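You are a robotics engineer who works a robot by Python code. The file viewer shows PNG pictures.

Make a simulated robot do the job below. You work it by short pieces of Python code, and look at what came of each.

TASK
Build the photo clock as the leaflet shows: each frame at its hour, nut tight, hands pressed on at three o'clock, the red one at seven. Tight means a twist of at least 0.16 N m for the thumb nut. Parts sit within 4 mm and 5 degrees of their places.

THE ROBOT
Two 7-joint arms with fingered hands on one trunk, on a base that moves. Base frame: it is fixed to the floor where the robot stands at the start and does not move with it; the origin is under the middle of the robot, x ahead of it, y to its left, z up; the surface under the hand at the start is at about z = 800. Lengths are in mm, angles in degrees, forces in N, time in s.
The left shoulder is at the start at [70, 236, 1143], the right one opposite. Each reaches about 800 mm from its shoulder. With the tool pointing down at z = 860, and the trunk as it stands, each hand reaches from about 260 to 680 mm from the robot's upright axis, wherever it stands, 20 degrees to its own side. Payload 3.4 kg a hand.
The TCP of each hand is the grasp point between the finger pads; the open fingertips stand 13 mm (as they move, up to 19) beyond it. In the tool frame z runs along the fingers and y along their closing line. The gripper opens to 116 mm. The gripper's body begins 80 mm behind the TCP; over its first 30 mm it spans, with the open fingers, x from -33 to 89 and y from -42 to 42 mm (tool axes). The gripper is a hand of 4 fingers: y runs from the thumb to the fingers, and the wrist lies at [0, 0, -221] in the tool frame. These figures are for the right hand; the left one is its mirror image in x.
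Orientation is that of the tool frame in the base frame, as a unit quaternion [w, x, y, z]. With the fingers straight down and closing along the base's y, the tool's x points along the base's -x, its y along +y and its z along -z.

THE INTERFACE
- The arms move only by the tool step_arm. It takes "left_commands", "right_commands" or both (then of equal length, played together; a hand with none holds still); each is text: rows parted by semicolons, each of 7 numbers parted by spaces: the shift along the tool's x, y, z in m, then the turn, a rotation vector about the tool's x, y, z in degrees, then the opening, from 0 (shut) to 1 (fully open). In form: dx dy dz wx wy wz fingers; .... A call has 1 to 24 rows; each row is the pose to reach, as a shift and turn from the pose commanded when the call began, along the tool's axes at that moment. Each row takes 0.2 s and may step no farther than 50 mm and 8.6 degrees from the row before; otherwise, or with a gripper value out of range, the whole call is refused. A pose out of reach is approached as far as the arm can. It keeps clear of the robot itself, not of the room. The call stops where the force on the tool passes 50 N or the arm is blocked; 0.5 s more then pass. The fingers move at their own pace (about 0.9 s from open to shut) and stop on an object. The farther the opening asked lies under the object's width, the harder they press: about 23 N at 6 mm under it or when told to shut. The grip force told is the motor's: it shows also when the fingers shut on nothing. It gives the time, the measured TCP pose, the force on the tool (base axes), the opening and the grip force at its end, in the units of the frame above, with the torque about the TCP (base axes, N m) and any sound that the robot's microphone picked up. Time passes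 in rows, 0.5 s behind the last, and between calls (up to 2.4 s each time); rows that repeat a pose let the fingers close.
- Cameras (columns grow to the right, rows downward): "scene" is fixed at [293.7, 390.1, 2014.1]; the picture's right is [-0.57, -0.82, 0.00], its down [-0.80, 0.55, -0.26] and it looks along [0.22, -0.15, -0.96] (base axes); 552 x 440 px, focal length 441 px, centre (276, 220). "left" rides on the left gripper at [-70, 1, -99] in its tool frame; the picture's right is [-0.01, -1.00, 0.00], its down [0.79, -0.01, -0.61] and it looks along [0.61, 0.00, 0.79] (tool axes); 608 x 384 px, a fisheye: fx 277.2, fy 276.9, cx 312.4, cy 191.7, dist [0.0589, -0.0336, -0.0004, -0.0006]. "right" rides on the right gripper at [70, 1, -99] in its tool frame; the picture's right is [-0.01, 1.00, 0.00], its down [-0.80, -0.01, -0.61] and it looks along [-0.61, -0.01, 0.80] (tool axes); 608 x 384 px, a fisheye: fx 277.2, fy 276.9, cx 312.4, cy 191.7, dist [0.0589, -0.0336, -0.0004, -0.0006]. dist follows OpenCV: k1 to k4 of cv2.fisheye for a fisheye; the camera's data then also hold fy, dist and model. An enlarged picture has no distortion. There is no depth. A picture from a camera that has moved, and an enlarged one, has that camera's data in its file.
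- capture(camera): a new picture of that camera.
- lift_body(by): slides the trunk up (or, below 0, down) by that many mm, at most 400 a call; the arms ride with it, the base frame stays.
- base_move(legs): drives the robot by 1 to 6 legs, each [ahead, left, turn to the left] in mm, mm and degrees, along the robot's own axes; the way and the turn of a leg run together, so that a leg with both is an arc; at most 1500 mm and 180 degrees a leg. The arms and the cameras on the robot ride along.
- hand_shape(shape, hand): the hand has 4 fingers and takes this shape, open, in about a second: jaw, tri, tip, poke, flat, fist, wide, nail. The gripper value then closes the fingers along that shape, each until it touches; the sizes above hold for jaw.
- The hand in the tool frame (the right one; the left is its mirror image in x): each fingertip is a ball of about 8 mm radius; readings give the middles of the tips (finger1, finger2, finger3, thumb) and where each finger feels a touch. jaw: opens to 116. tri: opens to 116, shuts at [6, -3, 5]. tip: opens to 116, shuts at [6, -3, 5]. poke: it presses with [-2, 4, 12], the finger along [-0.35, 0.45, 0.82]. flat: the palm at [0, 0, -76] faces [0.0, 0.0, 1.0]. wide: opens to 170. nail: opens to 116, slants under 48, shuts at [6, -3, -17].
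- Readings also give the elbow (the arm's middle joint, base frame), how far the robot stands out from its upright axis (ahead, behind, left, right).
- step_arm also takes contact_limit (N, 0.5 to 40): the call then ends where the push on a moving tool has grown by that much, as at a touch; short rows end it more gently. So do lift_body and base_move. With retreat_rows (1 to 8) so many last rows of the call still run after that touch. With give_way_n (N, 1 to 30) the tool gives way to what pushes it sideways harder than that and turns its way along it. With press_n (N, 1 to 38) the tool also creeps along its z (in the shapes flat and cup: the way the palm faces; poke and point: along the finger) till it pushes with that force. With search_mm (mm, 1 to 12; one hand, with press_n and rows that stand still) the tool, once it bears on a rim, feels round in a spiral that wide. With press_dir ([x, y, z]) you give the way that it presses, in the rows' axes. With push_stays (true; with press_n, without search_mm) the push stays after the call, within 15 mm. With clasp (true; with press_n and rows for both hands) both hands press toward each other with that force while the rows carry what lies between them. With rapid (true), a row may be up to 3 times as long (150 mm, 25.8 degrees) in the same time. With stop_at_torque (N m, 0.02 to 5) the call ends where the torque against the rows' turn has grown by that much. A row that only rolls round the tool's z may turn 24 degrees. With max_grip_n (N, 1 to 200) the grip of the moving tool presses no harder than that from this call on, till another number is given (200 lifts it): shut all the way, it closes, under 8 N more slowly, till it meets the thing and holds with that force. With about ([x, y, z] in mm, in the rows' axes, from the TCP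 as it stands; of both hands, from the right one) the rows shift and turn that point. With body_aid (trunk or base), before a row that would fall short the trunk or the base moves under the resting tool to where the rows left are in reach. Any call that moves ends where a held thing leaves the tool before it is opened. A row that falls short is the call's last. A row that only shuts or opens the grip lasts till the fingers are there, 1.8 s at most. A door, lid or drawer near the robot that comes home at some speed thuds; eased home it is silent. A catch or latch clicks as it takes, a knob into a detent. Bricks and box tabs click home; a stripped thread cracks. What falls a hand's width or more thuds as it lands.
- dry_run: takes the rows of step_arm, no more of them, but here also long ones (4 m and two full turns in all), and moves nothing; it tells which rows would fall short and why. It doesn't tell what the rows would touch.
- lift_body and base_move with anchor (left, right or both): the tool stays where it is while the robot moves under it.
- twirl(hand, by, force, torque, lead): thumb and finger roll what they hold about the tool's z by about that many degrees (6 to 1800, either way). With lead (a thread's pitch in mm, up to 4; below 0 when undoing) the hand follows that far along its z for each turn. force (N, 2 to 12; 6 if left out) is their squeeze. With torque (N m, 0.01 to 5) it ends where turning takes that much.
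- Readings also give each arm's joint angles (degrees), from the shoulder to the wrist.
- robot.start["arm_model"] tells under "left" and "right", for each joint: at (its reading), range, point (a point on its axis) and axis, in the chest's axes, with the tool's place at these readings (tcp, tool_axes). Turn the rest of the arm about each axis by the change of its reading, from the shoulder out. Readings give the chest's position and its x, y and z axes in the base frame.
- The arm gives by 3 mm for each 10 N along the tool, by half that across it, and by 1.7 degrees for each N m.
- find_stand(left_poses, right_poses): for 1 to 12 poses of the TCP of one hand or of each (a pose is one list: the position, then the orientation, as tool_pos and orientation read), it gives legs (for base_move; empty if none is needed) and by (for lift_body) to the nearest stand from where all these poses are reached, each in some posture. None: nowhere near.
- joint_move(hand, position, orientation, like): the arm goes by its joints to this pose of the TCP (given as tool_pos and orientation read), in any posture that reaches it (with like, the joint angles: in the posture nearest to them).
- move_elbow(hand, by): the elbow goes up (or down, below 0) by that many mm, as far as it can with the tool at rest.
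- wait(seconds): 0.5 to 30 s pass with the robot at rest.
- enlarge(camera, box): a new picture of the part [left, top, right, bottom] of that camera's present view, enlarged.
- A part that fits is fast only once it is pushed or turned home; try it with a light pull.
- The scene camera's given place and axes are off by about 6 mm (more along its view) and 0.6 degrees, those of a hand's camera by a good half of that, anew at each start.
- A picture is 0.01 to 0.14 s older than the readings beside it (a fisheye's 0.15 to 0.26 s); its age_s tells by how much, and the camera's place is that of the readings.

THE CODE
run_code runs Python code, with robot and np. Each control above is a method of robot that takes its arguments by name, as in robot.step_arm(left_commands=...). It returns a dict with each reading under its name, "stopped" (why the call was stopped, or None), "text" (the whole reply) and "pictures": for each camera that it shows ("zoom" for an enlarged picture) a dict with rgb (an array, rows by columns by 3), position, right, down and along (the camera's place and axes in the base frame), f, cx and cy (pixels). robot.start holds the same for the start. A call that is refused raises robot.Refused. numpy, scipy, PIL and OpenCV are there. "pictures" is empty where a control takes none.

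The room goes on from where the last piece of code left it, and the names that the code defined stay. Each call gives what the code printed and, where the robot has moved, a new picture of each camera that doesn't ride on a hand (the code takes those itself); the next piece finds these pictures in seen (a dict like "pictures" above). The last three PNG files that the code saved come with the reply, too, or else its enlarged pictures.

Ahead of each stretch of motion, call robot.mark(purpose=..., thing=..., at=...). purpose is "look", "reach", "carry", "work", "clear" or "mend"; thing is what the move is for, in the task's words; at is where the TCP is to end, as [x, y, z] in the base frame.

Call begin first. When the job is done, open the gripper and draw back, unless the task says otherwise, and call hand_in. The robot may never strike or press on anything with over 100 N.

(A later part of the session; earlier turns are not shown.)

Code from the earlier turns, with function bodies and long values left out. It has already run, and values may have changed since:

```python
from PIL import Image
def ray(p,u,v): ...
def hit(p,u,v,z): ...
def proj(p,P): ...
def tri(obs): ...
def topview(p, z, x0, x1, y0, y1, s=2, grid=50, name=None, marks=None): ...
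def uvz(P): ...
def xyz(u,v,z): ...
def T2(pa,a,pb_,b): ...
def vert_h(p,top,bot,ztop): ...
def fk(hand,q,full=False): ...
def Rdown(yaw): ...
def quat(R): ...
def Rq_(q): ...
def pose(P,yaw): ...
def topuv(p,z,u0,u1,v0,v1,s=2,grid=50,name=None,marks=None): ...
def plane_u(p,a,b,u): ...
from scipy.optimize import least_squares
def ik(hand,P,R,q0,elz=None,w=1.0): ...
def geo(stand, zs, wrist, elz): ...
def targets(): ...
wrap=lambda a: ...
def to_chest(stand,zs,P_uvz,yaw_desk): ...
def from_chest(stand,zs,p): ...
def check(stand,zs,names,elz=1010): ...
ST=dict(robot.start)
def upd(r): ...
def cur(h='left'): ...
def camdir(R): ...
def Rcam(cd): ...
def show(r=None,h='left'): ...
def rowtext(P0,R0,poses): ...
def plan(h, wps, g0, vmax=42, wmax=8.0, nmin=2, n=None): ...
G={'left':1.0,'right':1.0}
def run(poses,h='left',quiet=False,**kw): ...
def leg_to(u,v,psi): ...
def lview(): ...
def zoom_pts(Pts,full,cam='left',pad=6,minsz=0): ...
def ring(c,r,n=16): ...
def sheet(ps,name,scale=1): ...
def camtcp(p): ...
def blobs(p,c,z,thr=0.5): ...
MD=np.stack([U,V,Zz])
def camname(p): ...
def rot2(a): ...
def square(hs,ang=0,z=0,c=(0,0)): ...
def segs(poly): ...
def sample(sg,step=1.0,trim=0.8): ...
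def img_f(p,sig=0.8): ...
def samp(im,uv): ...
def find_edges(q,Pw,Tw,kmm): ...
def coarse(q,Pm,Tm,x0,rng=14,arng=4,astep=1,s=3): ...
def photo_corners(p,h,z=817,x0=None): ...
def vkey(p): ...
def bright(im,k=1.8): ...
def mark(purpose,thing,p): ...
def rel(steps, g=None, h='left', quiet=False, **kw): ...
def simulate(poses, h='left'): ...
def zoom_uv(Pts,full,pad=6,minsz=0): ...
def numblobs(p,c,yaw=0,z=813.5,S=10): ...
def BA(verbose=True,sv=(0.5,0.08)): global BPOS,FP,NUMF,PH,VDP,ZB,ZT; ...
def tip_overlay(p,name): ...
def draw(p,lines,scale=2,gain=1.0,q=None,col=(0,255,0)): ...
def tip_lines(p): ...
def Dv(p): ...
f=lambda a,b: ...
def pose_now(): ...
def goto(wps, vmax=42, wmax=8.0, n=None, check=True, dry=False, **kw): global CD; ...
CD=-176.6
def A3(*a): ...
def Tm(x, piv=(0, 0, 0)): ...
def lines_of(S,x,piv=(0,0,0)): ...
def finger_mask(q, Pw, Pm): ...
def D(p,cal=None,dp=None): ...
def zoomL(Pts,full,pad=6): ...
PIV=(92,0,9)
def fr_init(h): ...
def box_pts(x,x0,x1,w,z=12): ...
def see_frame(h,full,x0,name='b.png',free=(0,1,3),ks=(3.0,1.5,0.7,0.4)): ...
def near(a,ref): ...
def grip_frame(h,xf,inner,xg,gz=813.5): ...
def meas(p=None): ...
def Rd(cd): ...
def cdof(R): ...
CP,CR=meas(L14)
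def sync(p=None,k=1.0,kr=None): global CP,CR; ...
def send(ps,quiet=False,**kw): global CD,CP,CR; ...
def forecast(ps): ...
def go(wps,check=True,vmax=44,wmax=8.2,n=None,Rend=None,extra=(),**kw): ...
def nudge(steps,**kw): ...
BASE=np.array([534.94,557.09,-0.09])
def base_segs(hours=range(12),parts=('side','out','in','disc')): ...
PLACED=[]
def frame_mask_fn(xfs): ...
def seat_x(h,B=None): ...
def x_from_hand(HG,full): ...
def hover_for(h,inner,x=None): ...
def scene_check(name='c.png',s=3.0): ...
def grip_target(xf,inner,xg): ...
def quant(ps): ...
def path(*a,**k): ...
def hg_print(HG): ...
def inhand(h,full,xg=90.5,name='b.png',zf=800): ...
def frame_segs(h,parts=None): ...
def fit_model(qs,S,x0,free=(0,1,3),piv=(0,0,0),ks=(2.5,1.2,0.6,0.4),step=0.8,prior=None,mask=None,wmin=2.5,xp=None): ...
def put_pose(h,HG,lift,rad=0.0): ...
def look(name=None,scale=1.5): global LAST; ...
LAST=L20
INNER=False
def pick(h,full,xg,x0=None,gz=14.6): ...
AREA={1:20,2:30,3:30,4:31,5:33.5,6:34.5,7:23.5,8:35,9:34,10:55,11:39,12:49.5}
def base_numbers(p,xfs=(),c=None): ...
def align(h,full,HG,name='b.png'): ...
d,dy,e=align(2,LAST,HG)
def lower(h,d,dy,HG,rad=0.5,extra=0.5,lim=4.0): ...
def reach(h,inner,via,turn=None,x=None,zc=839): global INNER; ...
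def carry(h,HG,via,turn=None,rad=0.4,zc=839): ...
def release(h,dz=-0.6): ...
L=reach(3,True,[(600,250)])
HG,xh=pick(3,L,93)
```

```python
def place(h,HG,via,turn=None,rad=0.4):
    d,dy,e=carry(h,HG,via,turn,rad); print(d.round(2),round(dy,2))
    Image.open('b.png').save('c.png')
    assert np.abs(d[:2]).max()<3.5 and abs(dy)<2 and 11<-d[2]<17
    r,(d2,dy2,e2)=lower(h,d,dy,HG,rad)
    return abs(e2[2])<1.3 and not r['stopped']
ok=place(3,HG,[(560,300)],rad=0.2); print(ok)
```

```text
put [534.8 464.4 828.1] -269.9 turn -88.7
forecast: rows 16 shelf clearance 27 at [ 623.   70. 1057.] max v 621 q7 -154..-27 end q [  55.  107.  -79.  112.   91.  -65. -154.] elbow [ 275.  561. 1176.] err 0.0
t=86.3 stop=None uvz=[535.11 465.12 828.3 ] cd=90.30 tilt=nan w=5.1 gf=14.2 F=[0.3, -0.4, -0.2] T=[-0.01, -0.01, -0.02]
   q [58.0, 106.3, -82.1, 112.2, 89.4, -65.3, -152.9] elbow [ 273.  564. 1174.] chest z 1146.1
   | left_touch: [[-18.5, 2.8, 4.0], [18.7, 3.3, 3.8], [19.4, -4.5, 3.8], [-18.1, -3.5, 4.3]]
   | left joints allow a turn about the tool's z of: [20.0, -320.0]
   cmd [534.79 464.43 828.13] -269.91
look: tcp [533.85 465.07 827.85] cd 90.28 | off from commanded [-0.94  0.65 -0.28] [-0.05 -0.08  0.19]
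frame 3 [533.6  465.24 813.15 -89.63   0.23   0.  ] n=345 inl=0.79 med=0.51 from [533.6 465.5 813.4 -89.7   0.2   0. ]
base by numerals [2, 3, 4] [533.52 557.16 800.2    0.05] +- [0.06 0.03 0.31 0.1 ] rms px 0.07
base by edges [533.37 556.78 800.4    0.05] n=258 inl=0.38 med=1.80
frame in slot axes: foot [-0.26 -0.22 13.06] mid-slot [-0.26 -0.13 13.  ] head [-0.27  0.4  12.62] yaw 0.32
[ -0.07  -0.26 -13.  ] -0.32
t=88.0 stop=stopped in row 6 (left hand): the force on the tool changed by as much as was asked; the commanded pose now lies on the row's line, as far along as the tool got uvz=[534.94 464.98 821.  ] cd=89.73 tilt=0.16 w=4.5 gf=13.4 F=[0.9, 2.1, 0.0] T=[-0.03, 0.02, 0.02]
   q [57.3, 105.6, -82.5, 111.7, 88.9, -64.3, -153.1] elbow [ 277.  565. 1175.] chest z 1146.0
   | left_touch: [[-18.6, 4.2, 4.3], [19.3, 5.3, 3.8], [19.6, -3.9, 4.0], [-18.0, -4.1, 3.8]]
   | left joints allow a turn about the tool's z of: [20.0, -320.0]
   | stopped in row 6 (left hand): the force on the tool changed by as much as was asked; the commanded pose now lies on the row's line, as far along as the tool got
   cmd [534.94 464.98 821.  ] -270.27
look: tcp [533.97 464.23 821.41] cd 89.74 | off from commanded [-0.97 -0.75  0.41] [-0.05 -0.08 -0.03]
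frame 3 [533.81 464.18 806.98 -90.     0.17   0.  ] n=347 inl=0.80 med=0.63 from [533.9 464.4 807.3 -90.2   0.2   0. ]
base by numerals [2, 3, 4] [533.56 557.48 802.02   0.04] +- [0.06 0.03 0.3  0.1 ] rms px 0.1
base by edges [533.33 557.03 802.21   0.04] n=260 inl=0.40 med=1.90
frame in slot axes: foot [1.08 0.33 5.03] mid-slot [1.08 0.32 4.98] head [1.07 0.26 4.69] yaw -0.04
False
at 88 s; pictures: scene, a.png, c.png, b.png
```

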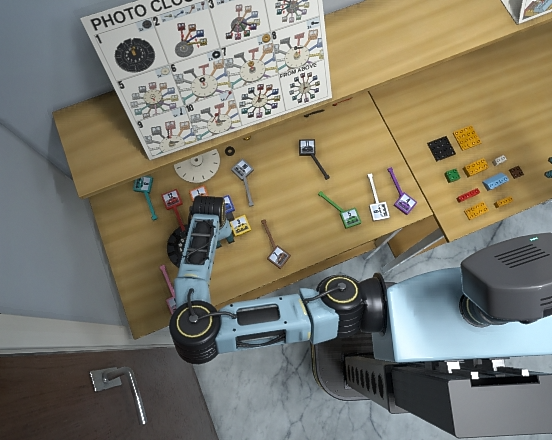

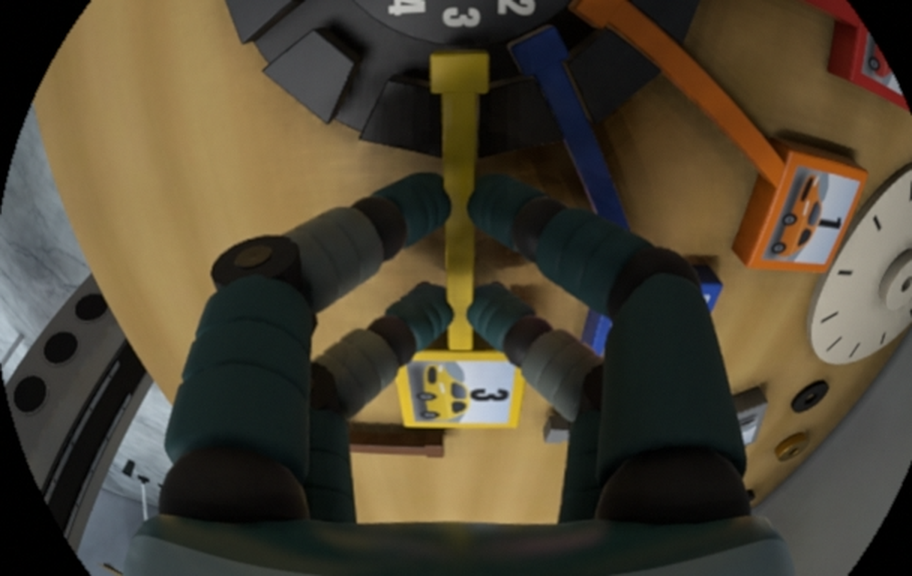

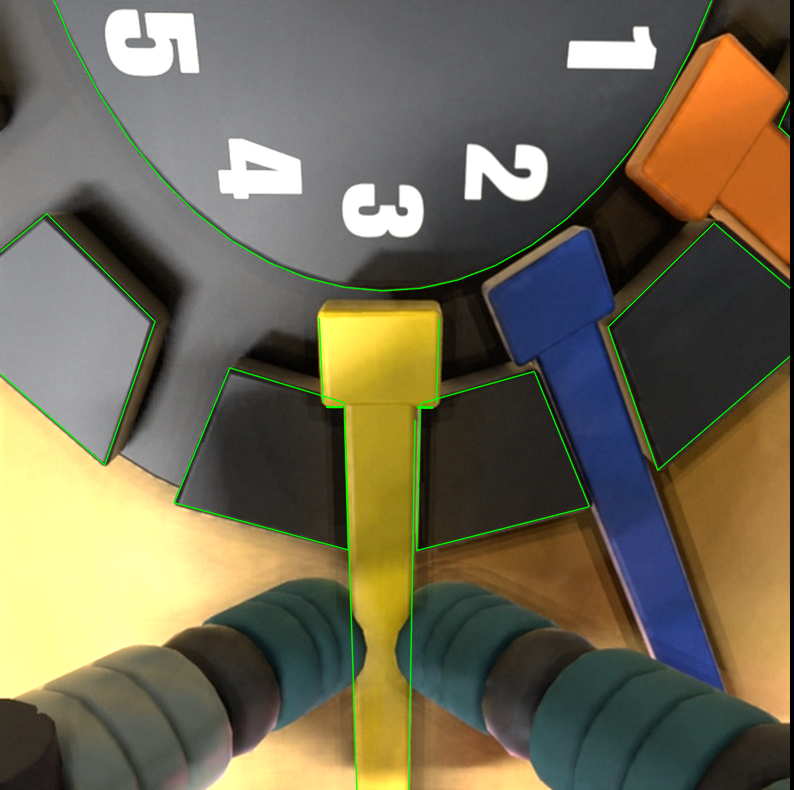

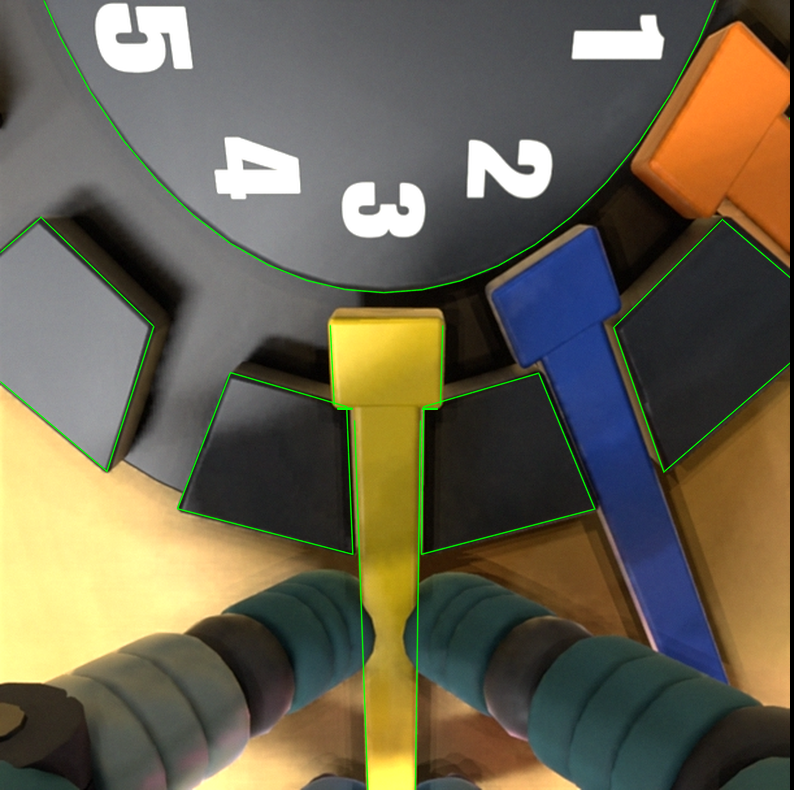

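```python
zt=800+(-HG[0].T@HG[1])[2]; H=CP[2]-zt+0.4; print(H)
r=nudge([(-0.15,0.9,-0.5,0),(-0.15,0.9,-3,0),(-0.15,0.9,-H+1,0),(-0.15,0.9,-H,0)],contact_limit=6)
L=look(); d2,dy2,e2=align(3,L,HG)
```

```text
7.089542658739584
t=89.1 stop=None uvz=[535.27 465.36 814.3 ] cd=89.73 tilt=0.00 w=4.3 gf=14.0 F=[-0.1, -0.3, 0.5] T=[-0.03, 0.02, 0.02]
   q [56.9, 105.1, -83.1, 111.2, 88.7, -63.3, -153.2] elbow [ 277.  561. 1171.] chest z 1146.1
   | left_touch: [[-19.1, 3.6, 4.5], [18.4, 4.3, 4.3], [19.4, -3.9, 3.9], [-17.6, -3.7, 3.7]]
   | left joints allow a turn about the tool's z of: [20.0, -320.0]
   cmd [534.79 465.88 813.91] -270.23
look: tcp [535.09 465.27 814.07] cd 89.64 | off from commanded [ 0.3  -0.62  0.16] [-0.   -0.01 -0.13]
frame 3 [535.21 465.51 799.46 -90.15   0.48   0.  ] n=346 inl=0.76 med=0.67 from [535.3 465.7 799.7 -90.4   0.3   0. ]
Traceback (most recent call last):
  File "code61", line 4, in <module>
    L=look(); d2,dy2,e2=align(3,L,HG)
                        ~~~~~^^^^^^^^
  File "code57", line 18, in align
    xn,sd=base_numbers(pz,occ); xb0[:4]=xn
          ~~~~~~~~~~~~^^^^^^^^
  File "code57", line 10, in base_numbers
    s=least_squares(f,[c[0],c[1],800,BASE[2]],loss='soft_l1'); sd=np.sqrt(np.diag(np.linalg.inv(s.jac.T@s.jac)))
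  File "code57", line 9, in f
    def f(x): return np.r_[(proj(q,N@rot2(x[3]).T+[x[0],x[1],x[2]-800+ZB])-obs).ravel()/0.4,(x[2]-800)/1.0,(x[3]-BASE[2])/0.15]
                            ~~~~~~~~~~~~~~~~~~~~~~~~~~~~~~~~~~~~~~~~~~~~~~^~~~
ValueError: operands could not be broadcast together with shapes (0,2) (0,)
at 89 s; pictures: scene, 226_zoom.png, 227_zoom.png, 228_zoom.png
```

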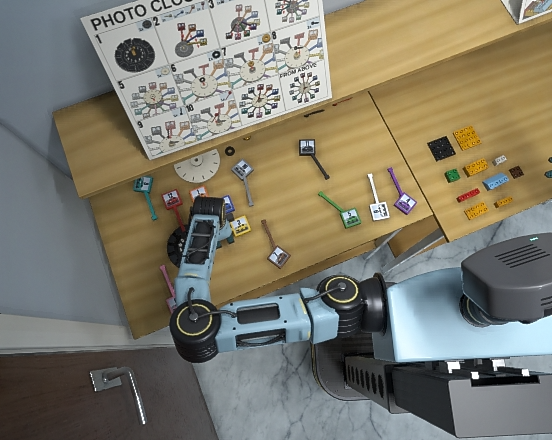

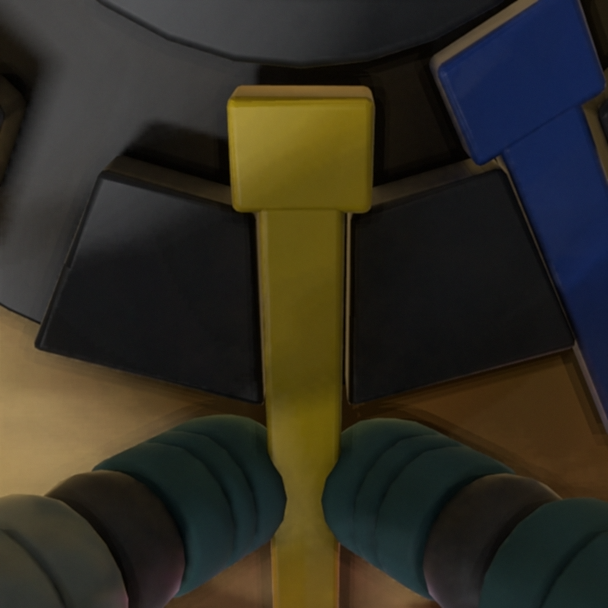

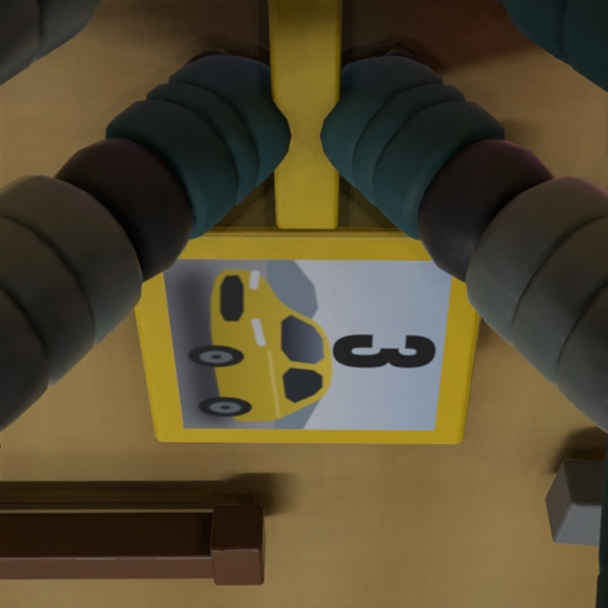

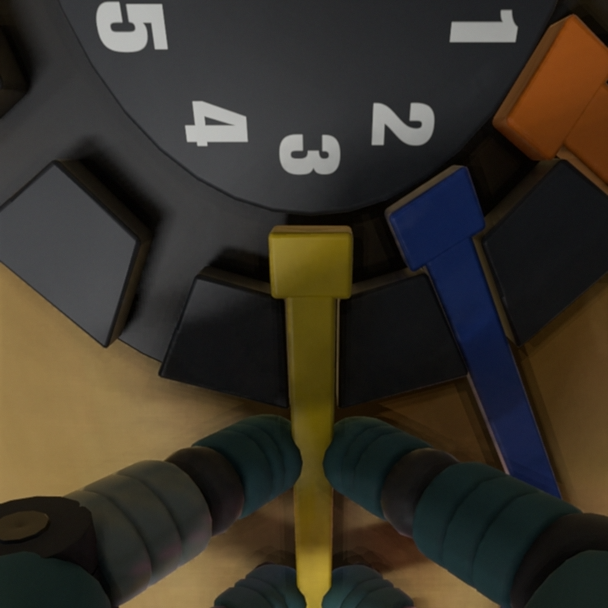

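```python
def base_numbers(p,xfs=(),c=None):
    c=BASE[:2].copy() if c is None else c; q=D(p); b=numblobs(p,c,BASE[2],ZB); m=frame_mask_fn(list(xfs)); use={}
    for h,v in b.items():
        Pw=np.array(ring(np.r_[v[1],ZB],4.3,8))
        if abs(v[2]/AREA[h]-1.02)<0.14 and m(q,Pw,Pw).all(): use[h]=v[0]
    if len(use)<2: print('numerals not usable',{h:round(v[2]) for h,v in b.items()}); return np.r_[c,800,BASE[2]],None
    hs=list(use); N=np.c_[NUMF[[h-1 for h in hs]],np.zeros(len(hs))]; obs=np.array([use[h] for h in hs])
    def f(x): return np.r_[(proj(q,N@rot2(x[3]).T+[x[0],x[1],x[2]-800+ZB])-obs).ravel()/0.4,(x[2]-800)/1.0,(x[3]-BASE[2])/0.15]
    s=least_squares(f,[c[0],c[1],800,BASE[2]],loss='soft_l1'); sd=np.sqrt(np.diag(np.linalg.inv(s.jac.T@s.jac)))
    print('base by numerals',hs,s.x.round(2),'rms px',round(np.sqrt(np.mean(s.fun[:-2]**2))*0.4,2)); return s.x,sd
d2,dy2,e2=align(3,L,HG,None)
release(3,-0.3)
L=reach(4,False,[(500,220)])
scene_check('d.png')
HG,xh=pick(4,L,90.7)
Image.open('d.png').save('c.png')
```

```text
frame 3 [535.21 465.51 799.45 -90.15   0.47   0.  ] n=346 inl=0.76 med=0.67 from [535.3 465.7 799.7 -90.4   0.3   0. ]
base by numerals [2, 3, 4] [535.47 558.78 797.01  -0.04] rms px 0.13
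base by edges [535.35 558.4  797.21  -0.03] n=264 inl=0.50 med=1.56
frame in slot axes: foot [ 1.08 -0.03  2.78] mid-slot [ 1.08 -0.07  2.65] head [ 1.08 -0.26  1.86] yaw -0.12
let go 23.7 [-0.3, -1.0, 0.2] None
hover [472.1 -57.8] -183.4 turn 86.9
forecast: rows 17 shelf clearance 87 at [ 534.  462. 1053.] max v 624 q7 -152..0 end q [ 65.  14. -78.  91.  66. -95.   0.] elbow [ 464.  247. 1035.] err 0.0
t=95.0 stop=None uvz=[472.68 -58.64 830.3 ] cd=176.68 tilt=0.32 w=23.2 gf=0.0 F=[0.2, -0.2, -0.1] T=[-0.03, -0.02, 0.01]
   q [64.4, 14.2, -77.7, 91.4, 65.2, -95.4, 0.0] elbow [ 461.  248. 1035.] chest z 1146.0
   | left joints allow a turn about the tool's z of: [170.0, -190.0]
   cmd [472.07 -57.75 830.  ] -183.35
look: tcp [473.29 -59.3  831.18] cd 176.56 | off from commanded [ 1.22 -1.55  1.18] [-0.22  0.15 -0.08]
frame 4 [ 469.82  -57.41  801.25 -183.43    0.      0.  ] n=357 inl=0.88 med=0.57 from [ 470.1  -57.6  800.  -183.4    0.     0. ]
delta [ -2.39   2.7  -15.59] 0.09
t=97.2 stop=None uvz=[470.83 -56.57 815.2 ] cd=176.68 tilt=0.32 w=4.4 gf=14.2 F=[0.0, -0.4, 0.1] T=[-0.01, 0.01, -0.05]
   q [62.9, 14.6, -78.7, 91.5, 63.9, -93.9, 0.0] elbow [ 461.  251. 1030.] chest z 1146.0
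   | left_touch: [[-19.6, 4.4, 5.0], [19.5, 4.0, 3.6], [19.1, -3.7, 3.8], [-17.0, -3.4, 4.1]]
   | left joints allow a turn about the tool's z of: [170.0, -190.0]
   cmd [469.68 -55.06 814.41] -183.27
[[-19.2, 9.1, 5.3], [18.8, 9.4, 4.3], [18.7, -8.2, 3.7], [-18.3, -9.4, 3.8]]
look: tcp [470.38 -57.01 814.55] cd 176.63 | off from commanded [ 0.7  -1.96  0.13] [-0.22  0.09 -0.11]
frame 4 in hand [468.37 -57.01 800.04 175.94   0.16   0.  ] n=341 inl=0.95 med=0.20
tcp in frame [90.16  0.07 14.22] angles [ 179.35   -0.16 -179.8 ]
at 97 s; pictures: scene, a.png, b.png, c.png
```

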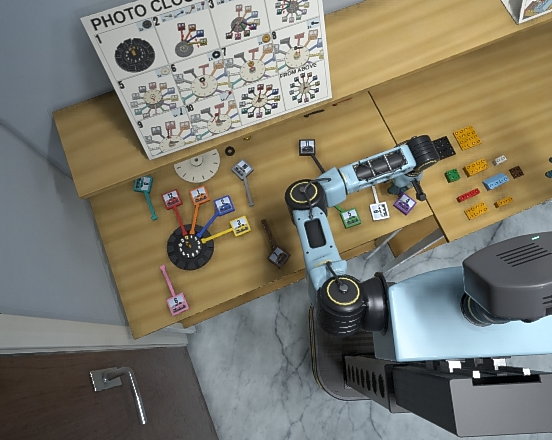

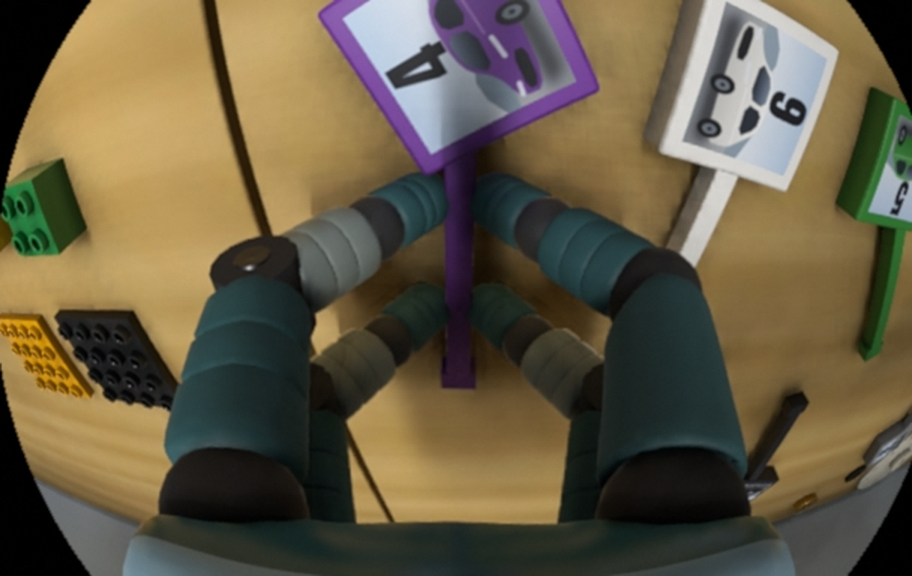

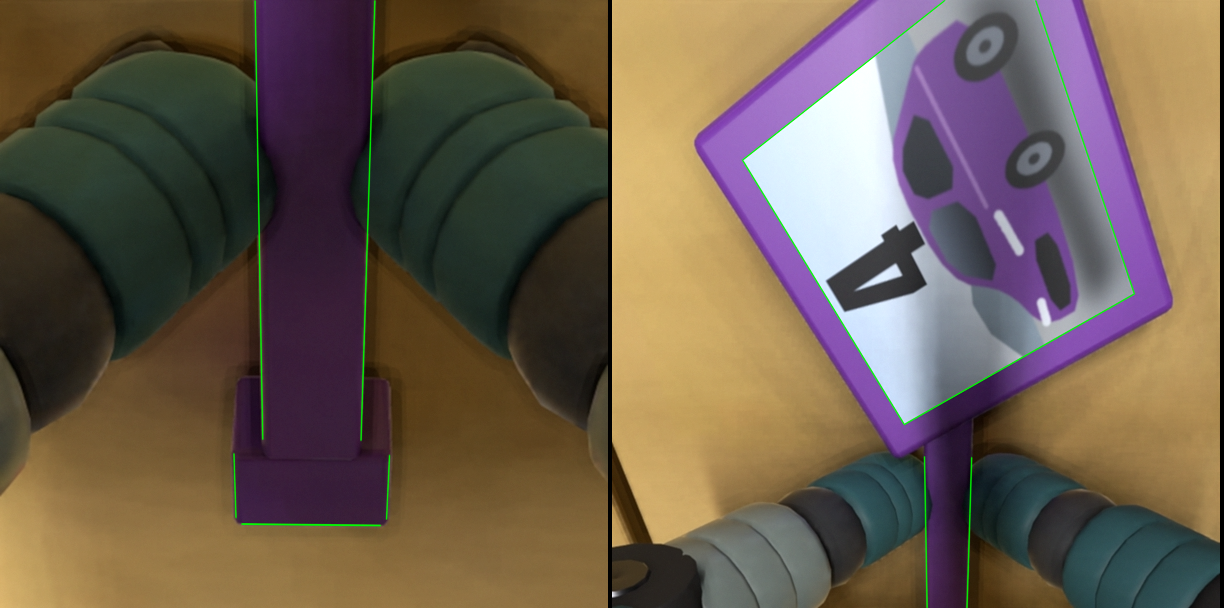

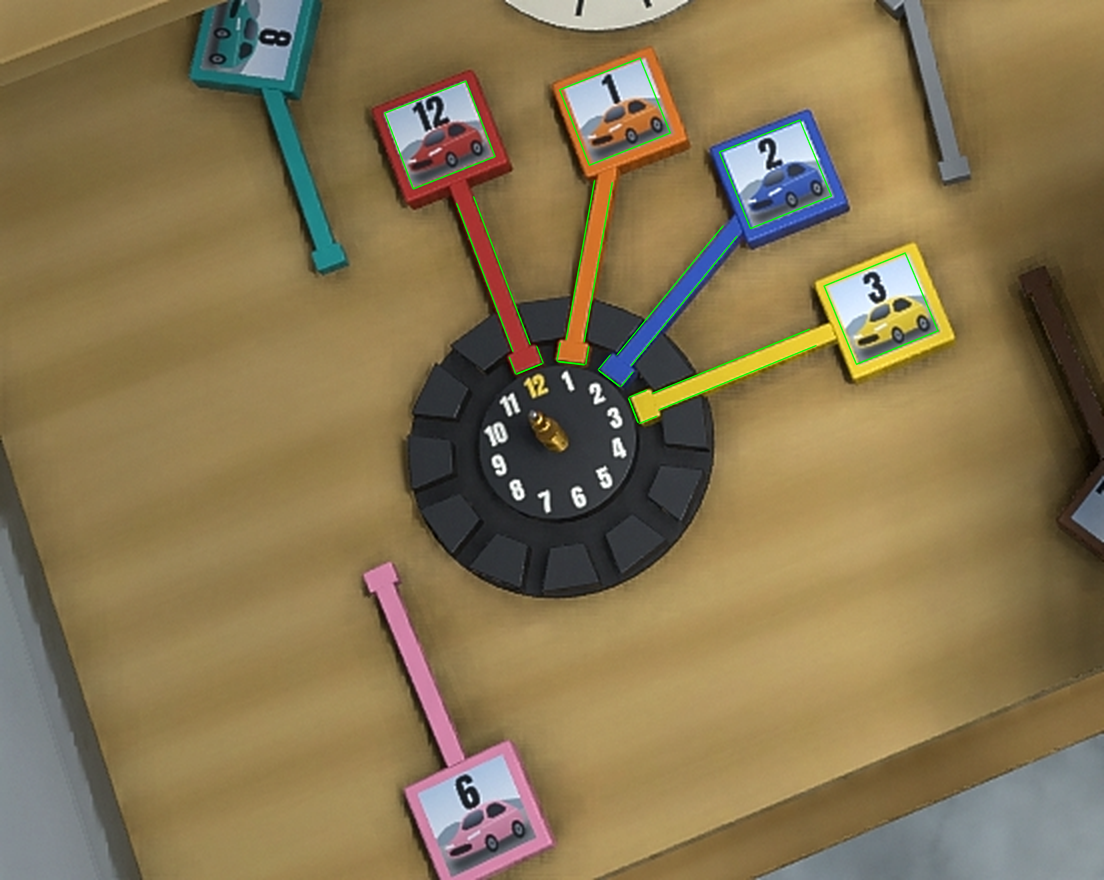

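```python
ok=place(4,HG,[(480,250)],rad=0.2); print(ok)
```

```text
put [490.  478.7 828.1] -119.3 turn 64.0
forecast: rows 17 shelf clearance 125 at [ 490.  474. 1056.] max v 618 q7 -5..17 end q [ 46. 116. -78. 119.  93. -56.  -5.] elbow [ 248.  558. 1217.] err 0.0
t=101.5 stop=None uvz=[488.63 478.42 829.5 ] cd=-119.11 tilt=0.16 w=4.5 gf=14.0 F=[0.8, -0.4, -0.6] T=[0.01, 0.0, 0.01]
   q [47.3, 115.8, -79.3, 119.9, 91.6, -56.5, -3.6] elbow [ 245.  559. 1216.] chest z 1148.1
   | left_touch: [[-18.2, 3.9, 3.8], [18.7, 4.5, 3.9], [19.4, -3.9, 3.8], [-18.4, -4.3, 3.9]]
   | left joints allow a turn about the tool's z of: [160.0, -170.0]
   cmd [489.96 478.7  828.13] -119.25
look: tcp [489.38 478.74 828.15] cd -119.12 | off from commanded [-0.58  0.04  0.02] [ 0.03 -0.2   0.13]
frame 4 [ 489.09  477.29  813.61 -119.48    0.79    0.  ] n=324 inl=0.89 med=0.21 from [ 488.7  477.3  813.3 -119.8    0.3    0. ]
base by numerals [2, 3, 5, 6, 7, 8, 9, 11] [534.69 555.75 799.71   0.03] rms px 0.19
base by edges [534.34 555.84 799.94   0.03] n=351 inl=0.55 med=1.23
frame in slot axes: foot [-1.27 -0.67 14.57] mid-slot [-1.27 -0.53 14.35] head [-1.28  0.28 13.04] yaw 0.49
[ -0.44  -1.22 -14.35] -0.49
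t=103.3 stop=stopped in row 6 (left hand): the force on the tool changed by as much as was asked; the commanded pose now lies on the row's line, as far along as the tool got uvz=[488.45 478.28 821.6 ] cd=-119.57 tilt=0.23 w=4.4 gf=13.9 F=[1.0, 0.0, 1.7] T=[0.03, -0.07, -0.03]
   q [46.6, 115.1, -79.8, 119.7, 90.5, -55.4, -3.3] elbow [ 250.  562. 1215.] chest z 1148.1
   | left_touch: [[-19.2, 4.7, 3.3], [19.1, 3.6, 3.8], [18.6, -4.0, 4.0], [-17.9, -4.5, 4.4]]
   | left joints allow a turn about the tool's z of: [170.0, -170.0]
   | stopped in row 6 (left hand): the force on the tool changed by as much as was asked; the commanded pose now lies on the row's line, as far along as the tool got
   cmd [488.45 478.28 821.6 ] -119.57
look: tcp [487.84 476.89 820.96] cd -119.6 | off from commanded [-0.62 -1.39 -0.64] [ 0.16 -0.21  0.14]
frame 4 [ 487.01  474.79  807.47 -120.11    2.74    0.  ] n=323 inl=0.89 med=0.33 from [ 486.6  474.8  806.5 -120.3    0.4    0. ]
base by numerals [2, 3, 5, 6, 7, 8, 9, 11] [533.96 555.36 799.69   0.06] rms px 0.29
base by edges [533.43 555.33 799.83   0.06] n=232 inl=0.61 med=1.17
frame in slot axes: foot [ 1.24 -0.2  10.27] mid-slot [ 1.22 -0.25  9.51] head [ 1.11 -0.53  4.97] yaw -0.17
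False
at 103 s; pictures: scene, a.png, c.png, b.png
```

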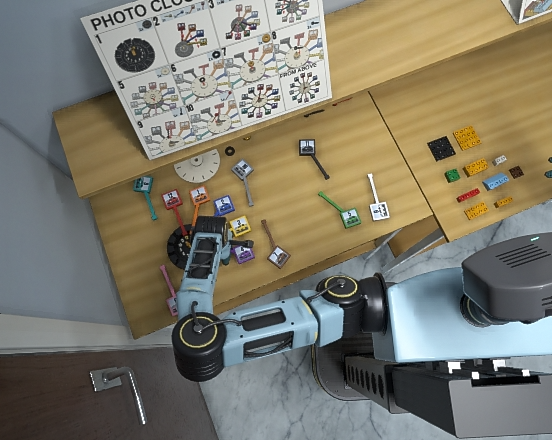

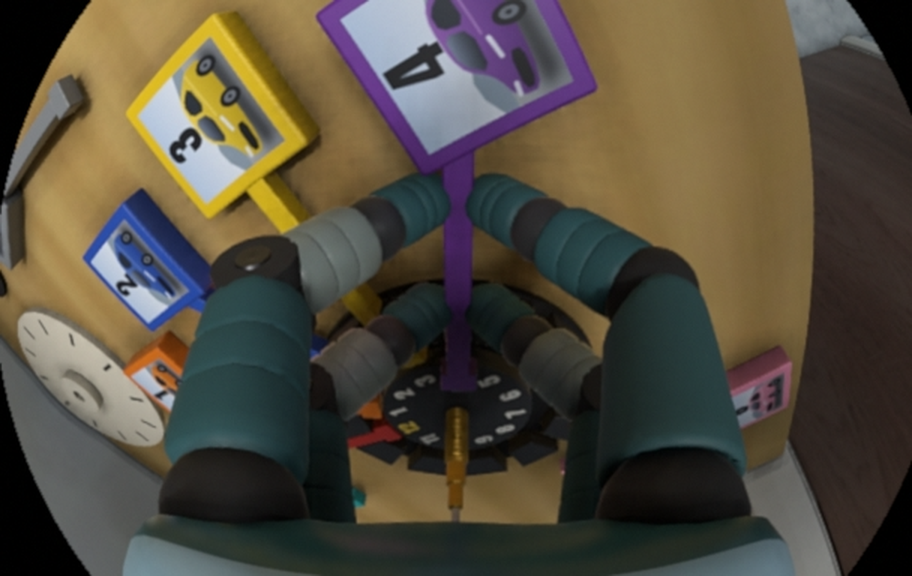

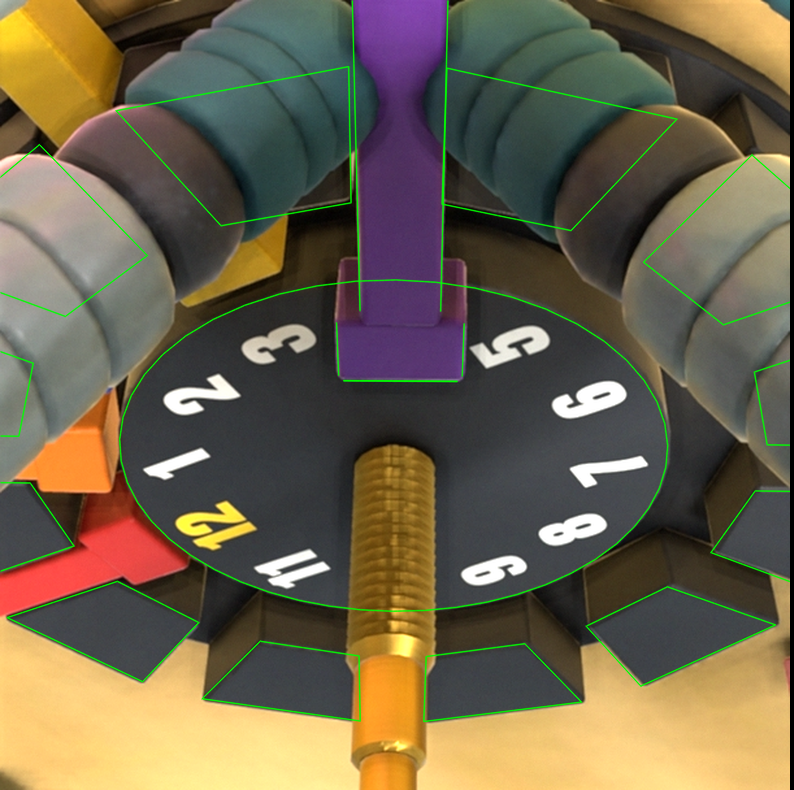

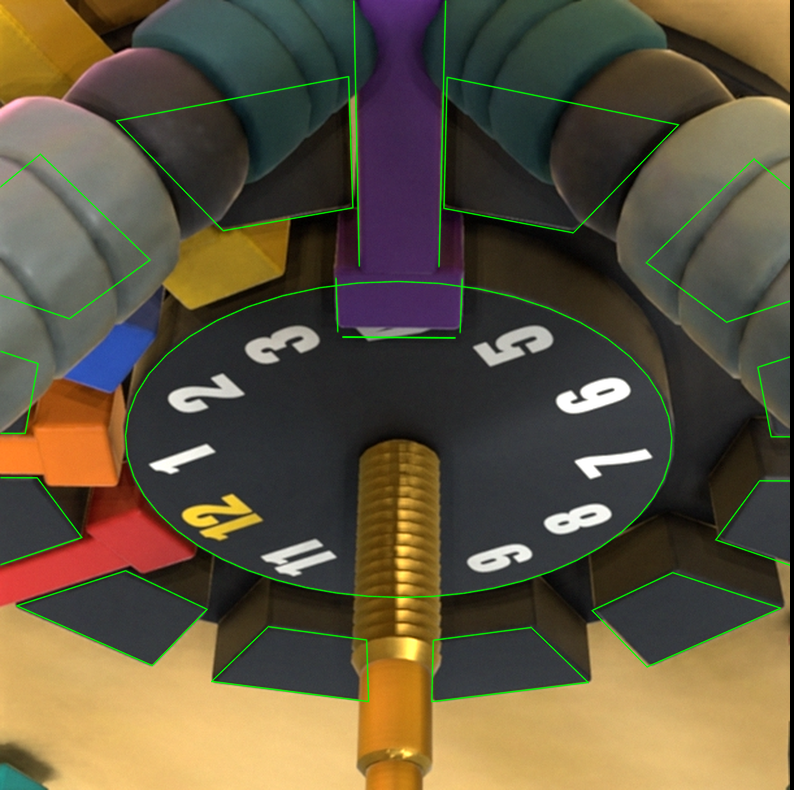

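```python
mark('mend','frame 4',(489,479,814))
e=-rot2(-120)[:,0]*1.4+rot2(-120)[:,1]*0.25; H=CP[2]-814.0
r=nudge([(e[0],e[1],0.3,0.1),(e[0],e[1],-2,0.1),(e[0],e[1],-5,0.1),(e[0],e[1],-H+0.8,0.1),(e[0],e[1],-H,0.1)],contact_limit=5)
def settle():
    r=upd(robot.wait(seconds=0.5)); return r
settle(); L=look(); HG,xh=inhand(4,L,90.2,'a.png'); d2,dy2,e2=align(4,L,HG)
```

```text
t=104.5 stop=None uvz=[488.38 477.66 813.3 ] cd=-119.83 tilt=0.11 w=4.6 gf=14.4 F=[0.3, -0.4, 4.0] T=[-0.1, 0.06, 0.02]
   q [46.2, 114.2, -80.6, 118.8, 90.3, -54.5, -3.5] elbow [ 253.  560. 1212.] chest z 1148.2
   | left_touch: [[-18.9, 4.1, 4.1], [20.0, 3.6, 4.3], [19.0, -4.2, 4.0], [-17.7, -3.4, 4.2]]
   | left joints allow a turn about the tool's z of: [170.0, -170.0]
   cmd [489.37 479.37 814.  ] -119.65
look: tcp [488.32 477.85 813.95] cd -119.81 | off from commanded [-1.05 -1.52 -0.05] [-0.05 -0.11 -0.16]
frame 4 in hand [ 487.69  476.35  800.61 -120.39    0.22    0.  ] n=343 inl=0.85 med=0.24
tcp in frame [90.31 -0.27 13.61] angles [ 179.41   -0.18 -179.87]
frame 4 [ 487.67  476.36  800.61 -120.37    0.23    0.  ] n=328 inl=0.84 med=0.20 from [ 487.7  476.3  800.6 -120.4    0.2    0. ]
base by numerals [2, 3, 4, 5, 6, 7, 8, 9, 11] [534.59 556.28 800.55  -0.09] rms px 0.17
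base by edges [534.02 556.14 800.61  -0.08] n=180 inl=0.56 med=1.24
frame in slot axes: foot [ 0.58 -0.16  0.26] mid-slot [ 0.58 -0.24  0.19] head [ 0.58 -0.72 -0.2 ] yaw -0.29
at 105 s; pictures: scene, a.png, b.png
```

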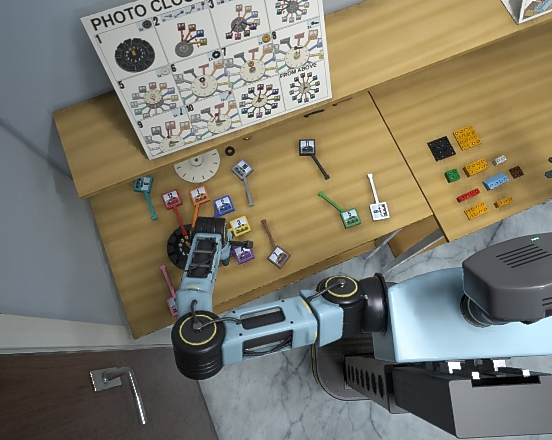

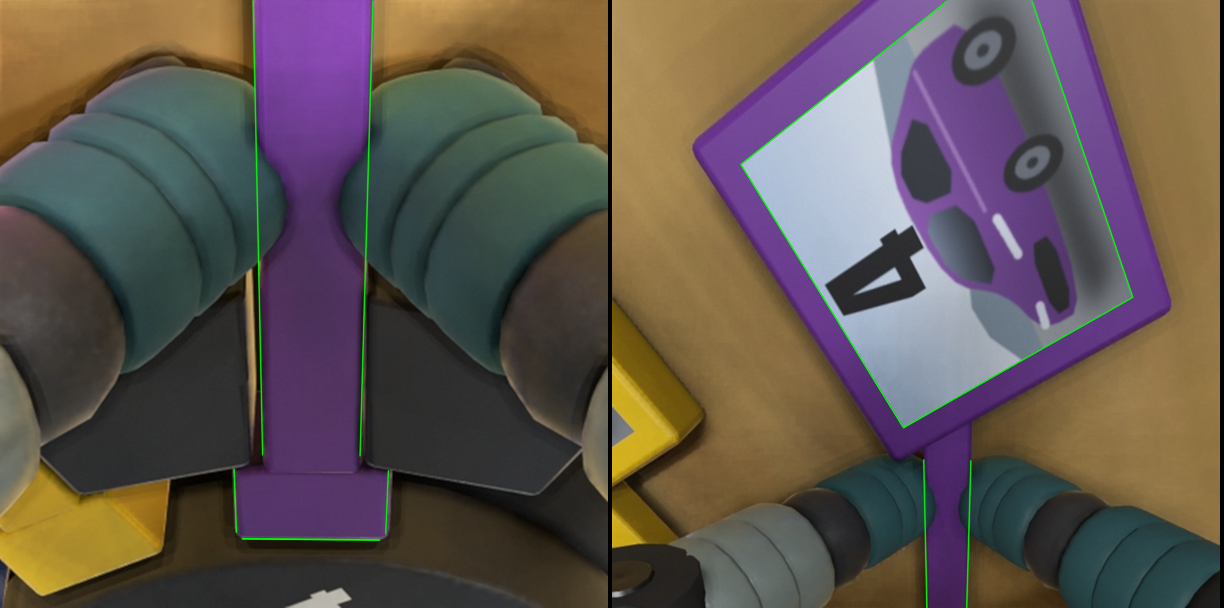

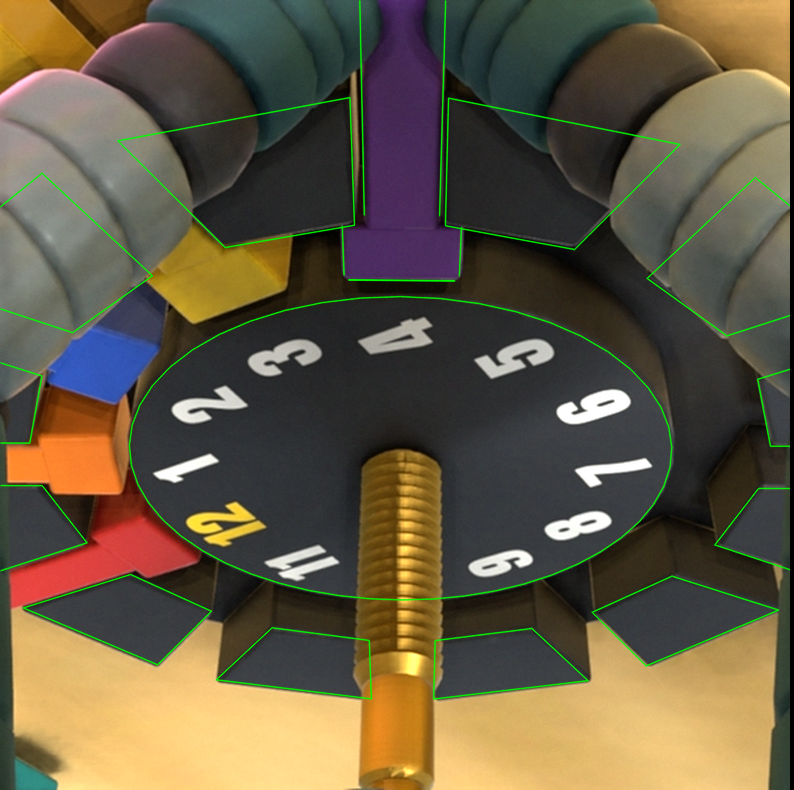

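```python
def carry(h,HG,via,turn=None,rad=0.0,zc=839):
    sync(LAST,0.5)
    Pp,cdp=put_pose(h,HG,13,rad); cdp=near(cdp,CD if turn is None else CD+turn); print('put',Pp.round(1),round(cdp,1),'turn',round(cdp-CD,1))
    mark('carry',f'frame {h}',Pp-[0,0,13])
    pts=[CP[:2]]+[np.array(v,float) for v in via]+[Pp[:2]]; s=np.r_[0,np.cumsum(np.linalg.norm(np.diff(pts,axis=0),axis=1))]; s/=s[-1]
    d=(pts[1]-pts[0]); d=d/np.linalg.norm(d)*2
    w=[(CP[0]+d[0],CP[1]+d[1],832,CD,0)]+[(*p,zc,CD+(cdp-CD)*k,0) for p,k in zip(pts[1:-1],s[1:-1])]+[(Pp[0],Pp[1],Pp[2]+6,cdp,0),(*Pp,cdp,0)]
    r=go(w); settle(); L=look('a.png'); return align(h,L,HG)
def place(h,HG,via,turn=None,rad=0.0):
    d,dy,e=carry(h,HG,via,turn,rad); print(d.round(2),round(dy,2))
    Image.open('b.png').save('c.png')
    assert np.abs(d[:2]).max()<3.5 and abs(dy)<2 and 10.3<-d[2]<17
    r,(d2,dy2,e2)=lower(h,d,dy,HG,rad)
    return abs(e2[2])<1.6 and not r['stopped']
sync(LAST,0.6)
release(4,0.0)
L=reach(5,False,[(485,320)])
scene_check('d.png')
HG,xh=pick(5,L,90.7)
Image.open('d.png').save('c.png')
```

```text
let go 24.7 [-0.3, -0.9, 2.7] None
hover [488.6 135.5] -153.9 turn -34.2
forecast: rows 13 shelf clearance 126 at [ 488.  139. 1058.] max v 621 q7 -4..21 end q [ 54.  54. -69. 122.  68. -93.  20.] elbow [ 432.  435. 1047.] err 0.0
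t=110.8 stop=None uvz=[492.14 134.62 827.3 ] cd=-153.55 tilt=0.11 w=23.6 gf=0.0 F=[0.0, 0.1, -0.4] T=[0.01, -0.01, 0.02]
   q [53.9, 53.8, -69.7, 122.1, 67.5, -92.6, 20.7] elbow [ 431.  434. 1048.] chest z 1148.5
   | left joints allow a turn about the tool's z of: [190.0, -160.0]
   cmd [488.64 135.48 830.  ] -153.92
look: tcp [492.17 134.77 828.4 ] cd -153.56 | off from commanded [ 3.53 -0.71 -1.6 ] [0.08 0.09 0.37]
frame 5 [ 487.83  135.02  800.34 -154.05    0.      0.  ] n=361 inl=0.90 med=0.31 from [ 486.8  134.6  800.  -153.9    0.     0. ]
delta [ -3.45   1.29 -14.52] -0.5
t=113.2 stop=None uvz=[488.19 136.47 815.2 ] cd=-154.02 tilt=0.26 w=3.0 gf=13.6 F=[-0.2, -0.2, 0.6] T=[-0.02, 0.03, 0.0]
   q [52.4, 53.9, -70.8, 121.9, 65.6, -91.0, 20.2] elbow [ 428.  437. 1043.] chest z 1148.5
   | left_touch: [[-18.7, 3.8, 5.4], [19.6, 4.0, 5.0], [19.1, -3.6, 4.6], [-17.5, -3.1, 4.0]]
   | left joints allow a turn about the tool's z of: [190.0, -170.0]
   cmd [485.2  136.77 815.48] -154.42
[[-18.8, 9.2, 4.9], [18.7, 9.1, 4.5], [18.8, -9.0, 4.0], [-17.2, -8.9, 4.2]]
look: tcp [487.15 136.19 814.4 ] cd -154.04 | off from commanded [ 1.95 -0.58 -1.08] [0.15 0.11 0.38]
frame 5 in hand [ 484.6   135.27  799.99 -154.64   -1.49    0.  ] n=339 inl=0.92 med=0.43
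tcp in frame [89.89  0.17 14.13] angles [179.41   1.49 179.87]
at 113 s; pictures: scene, a.png, b.png, c.png
```

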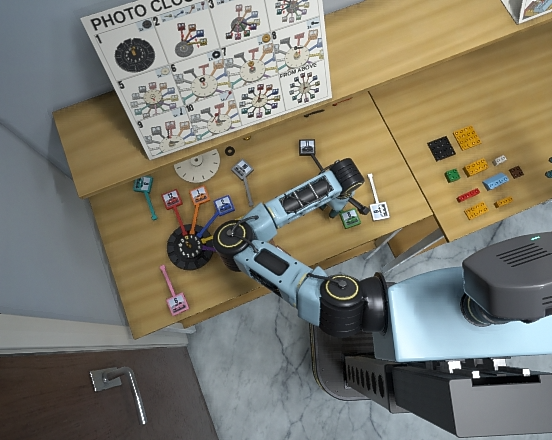

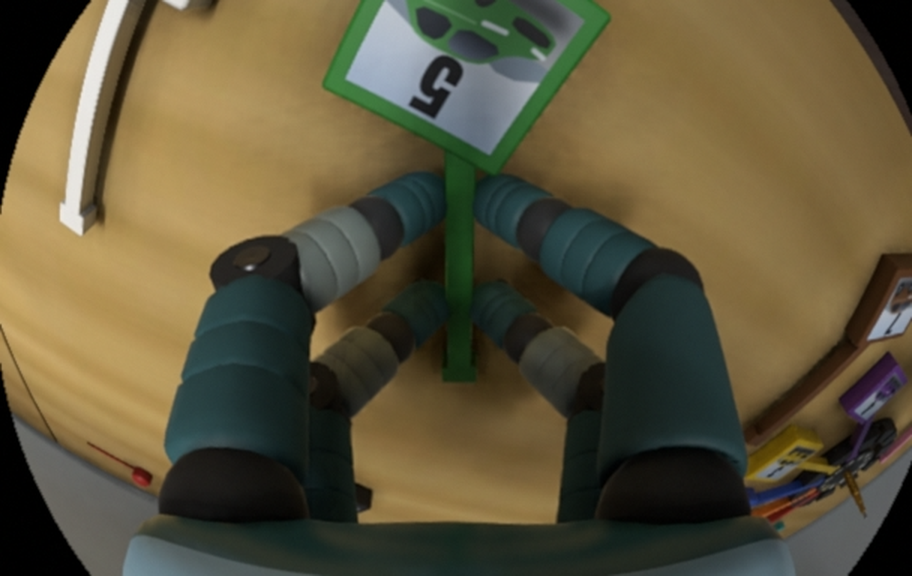

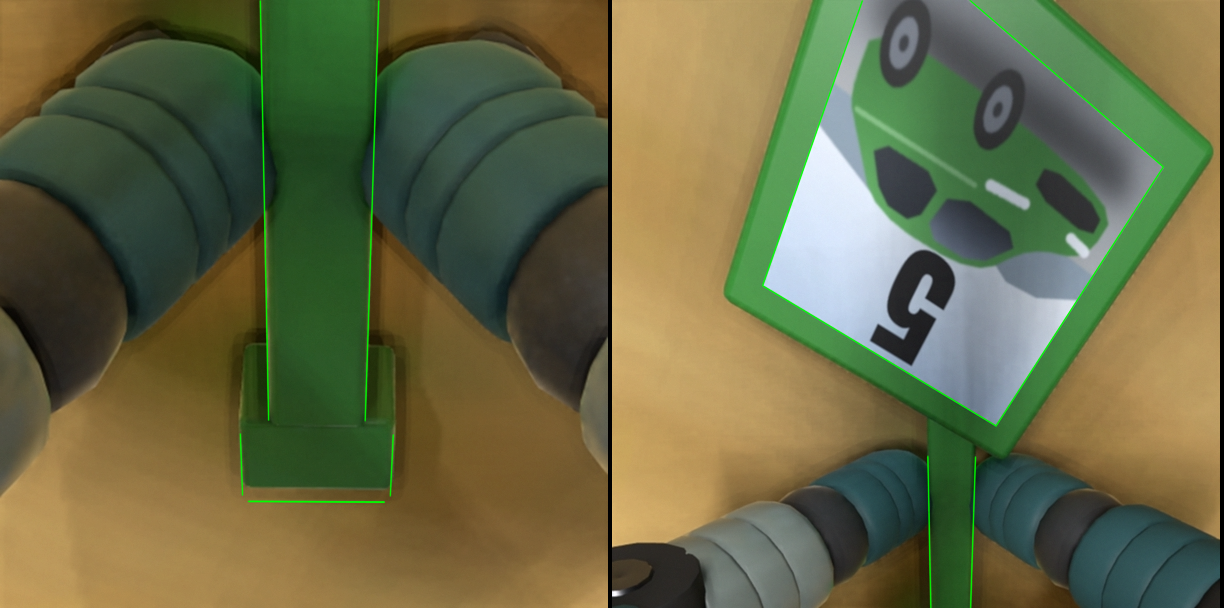

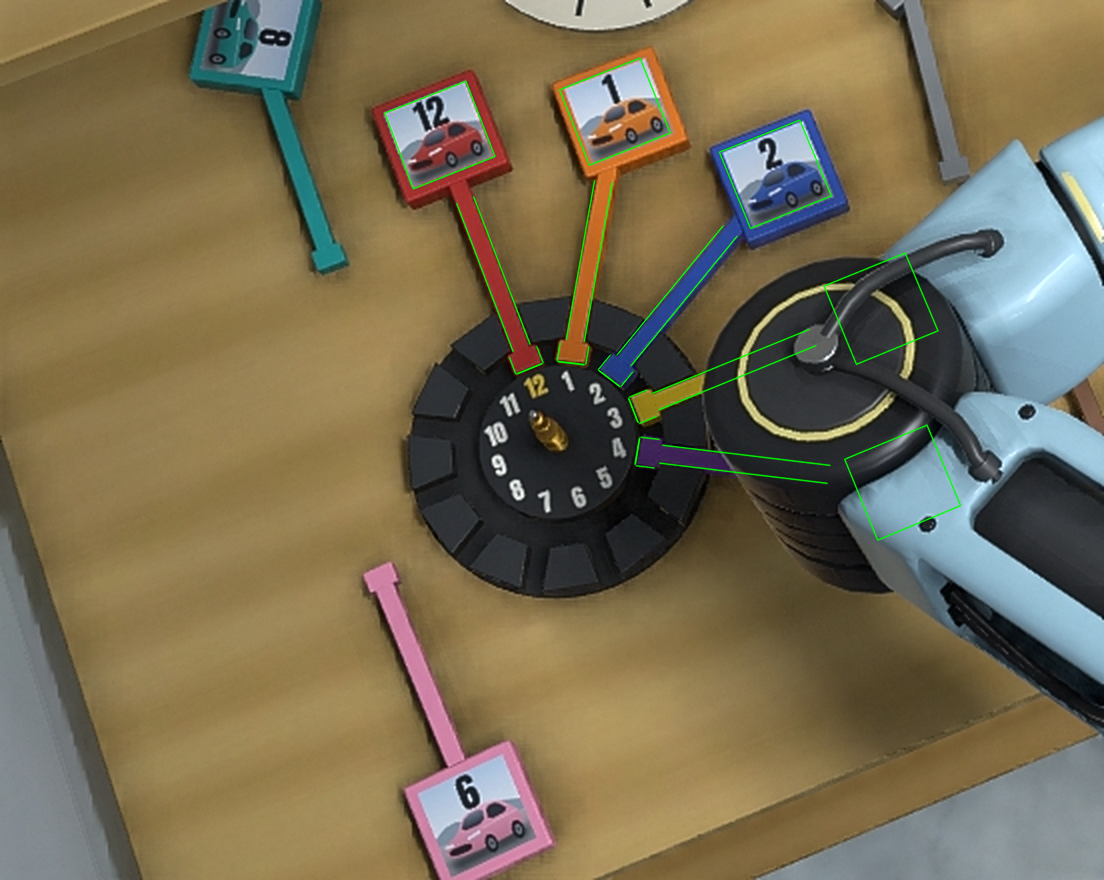

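```python
def see_frame(h,full,x0,name='b.png',free=(0,1,3),ks=(3.0,1.5,0.7,0.4)):
    pa=zoomL(box_pts(x0,30,85,14),full); pb_=zoomL(box_pts(x0,112,180,32),full); S=frame_segs(h)
    x,info=fit_model([D(pa),D(pb_)],S,x0,free,PIV,mask=finger_mask,ks=ks,prior=[5,5,3,5,4,1]); print('frame',h,x.round(2),info)
    if name: sheet([draw(p,lines_of(S,x,PIV),1.0,1.3) for p in(pa,pb_)],name)
    return x,pa,pb_
def HG_from(x,full):
    Rf,t=Tm(x,PIV); Pc,Rc=camtcp(full); Rt=MD@Rc; Pt=MD@Pc; HG=(Rt.T@Rf,Rt.T@(t-Pt)); hg_print(HG); return HG
x1=xh.copy(); x1[4]=-2.3; x1[2]-=0.6
xh,_,_=see_frame(5,LAST,x1,'b.png',free=(0,1,2,3,4),ks=(1.5,1.0,0.6,0.4)); HG=HG_from(xh,LAST)
```

```text
frame 5 [ 484.55  135.22  799.25 -154.67   -2.32    0.  ] n=330 inl=0.88 med=0.30
tcp in frame [89.93  0.15 14.9 ] angles [179.38   2.31 179.88]
at 113 s; pictures: b.png
```

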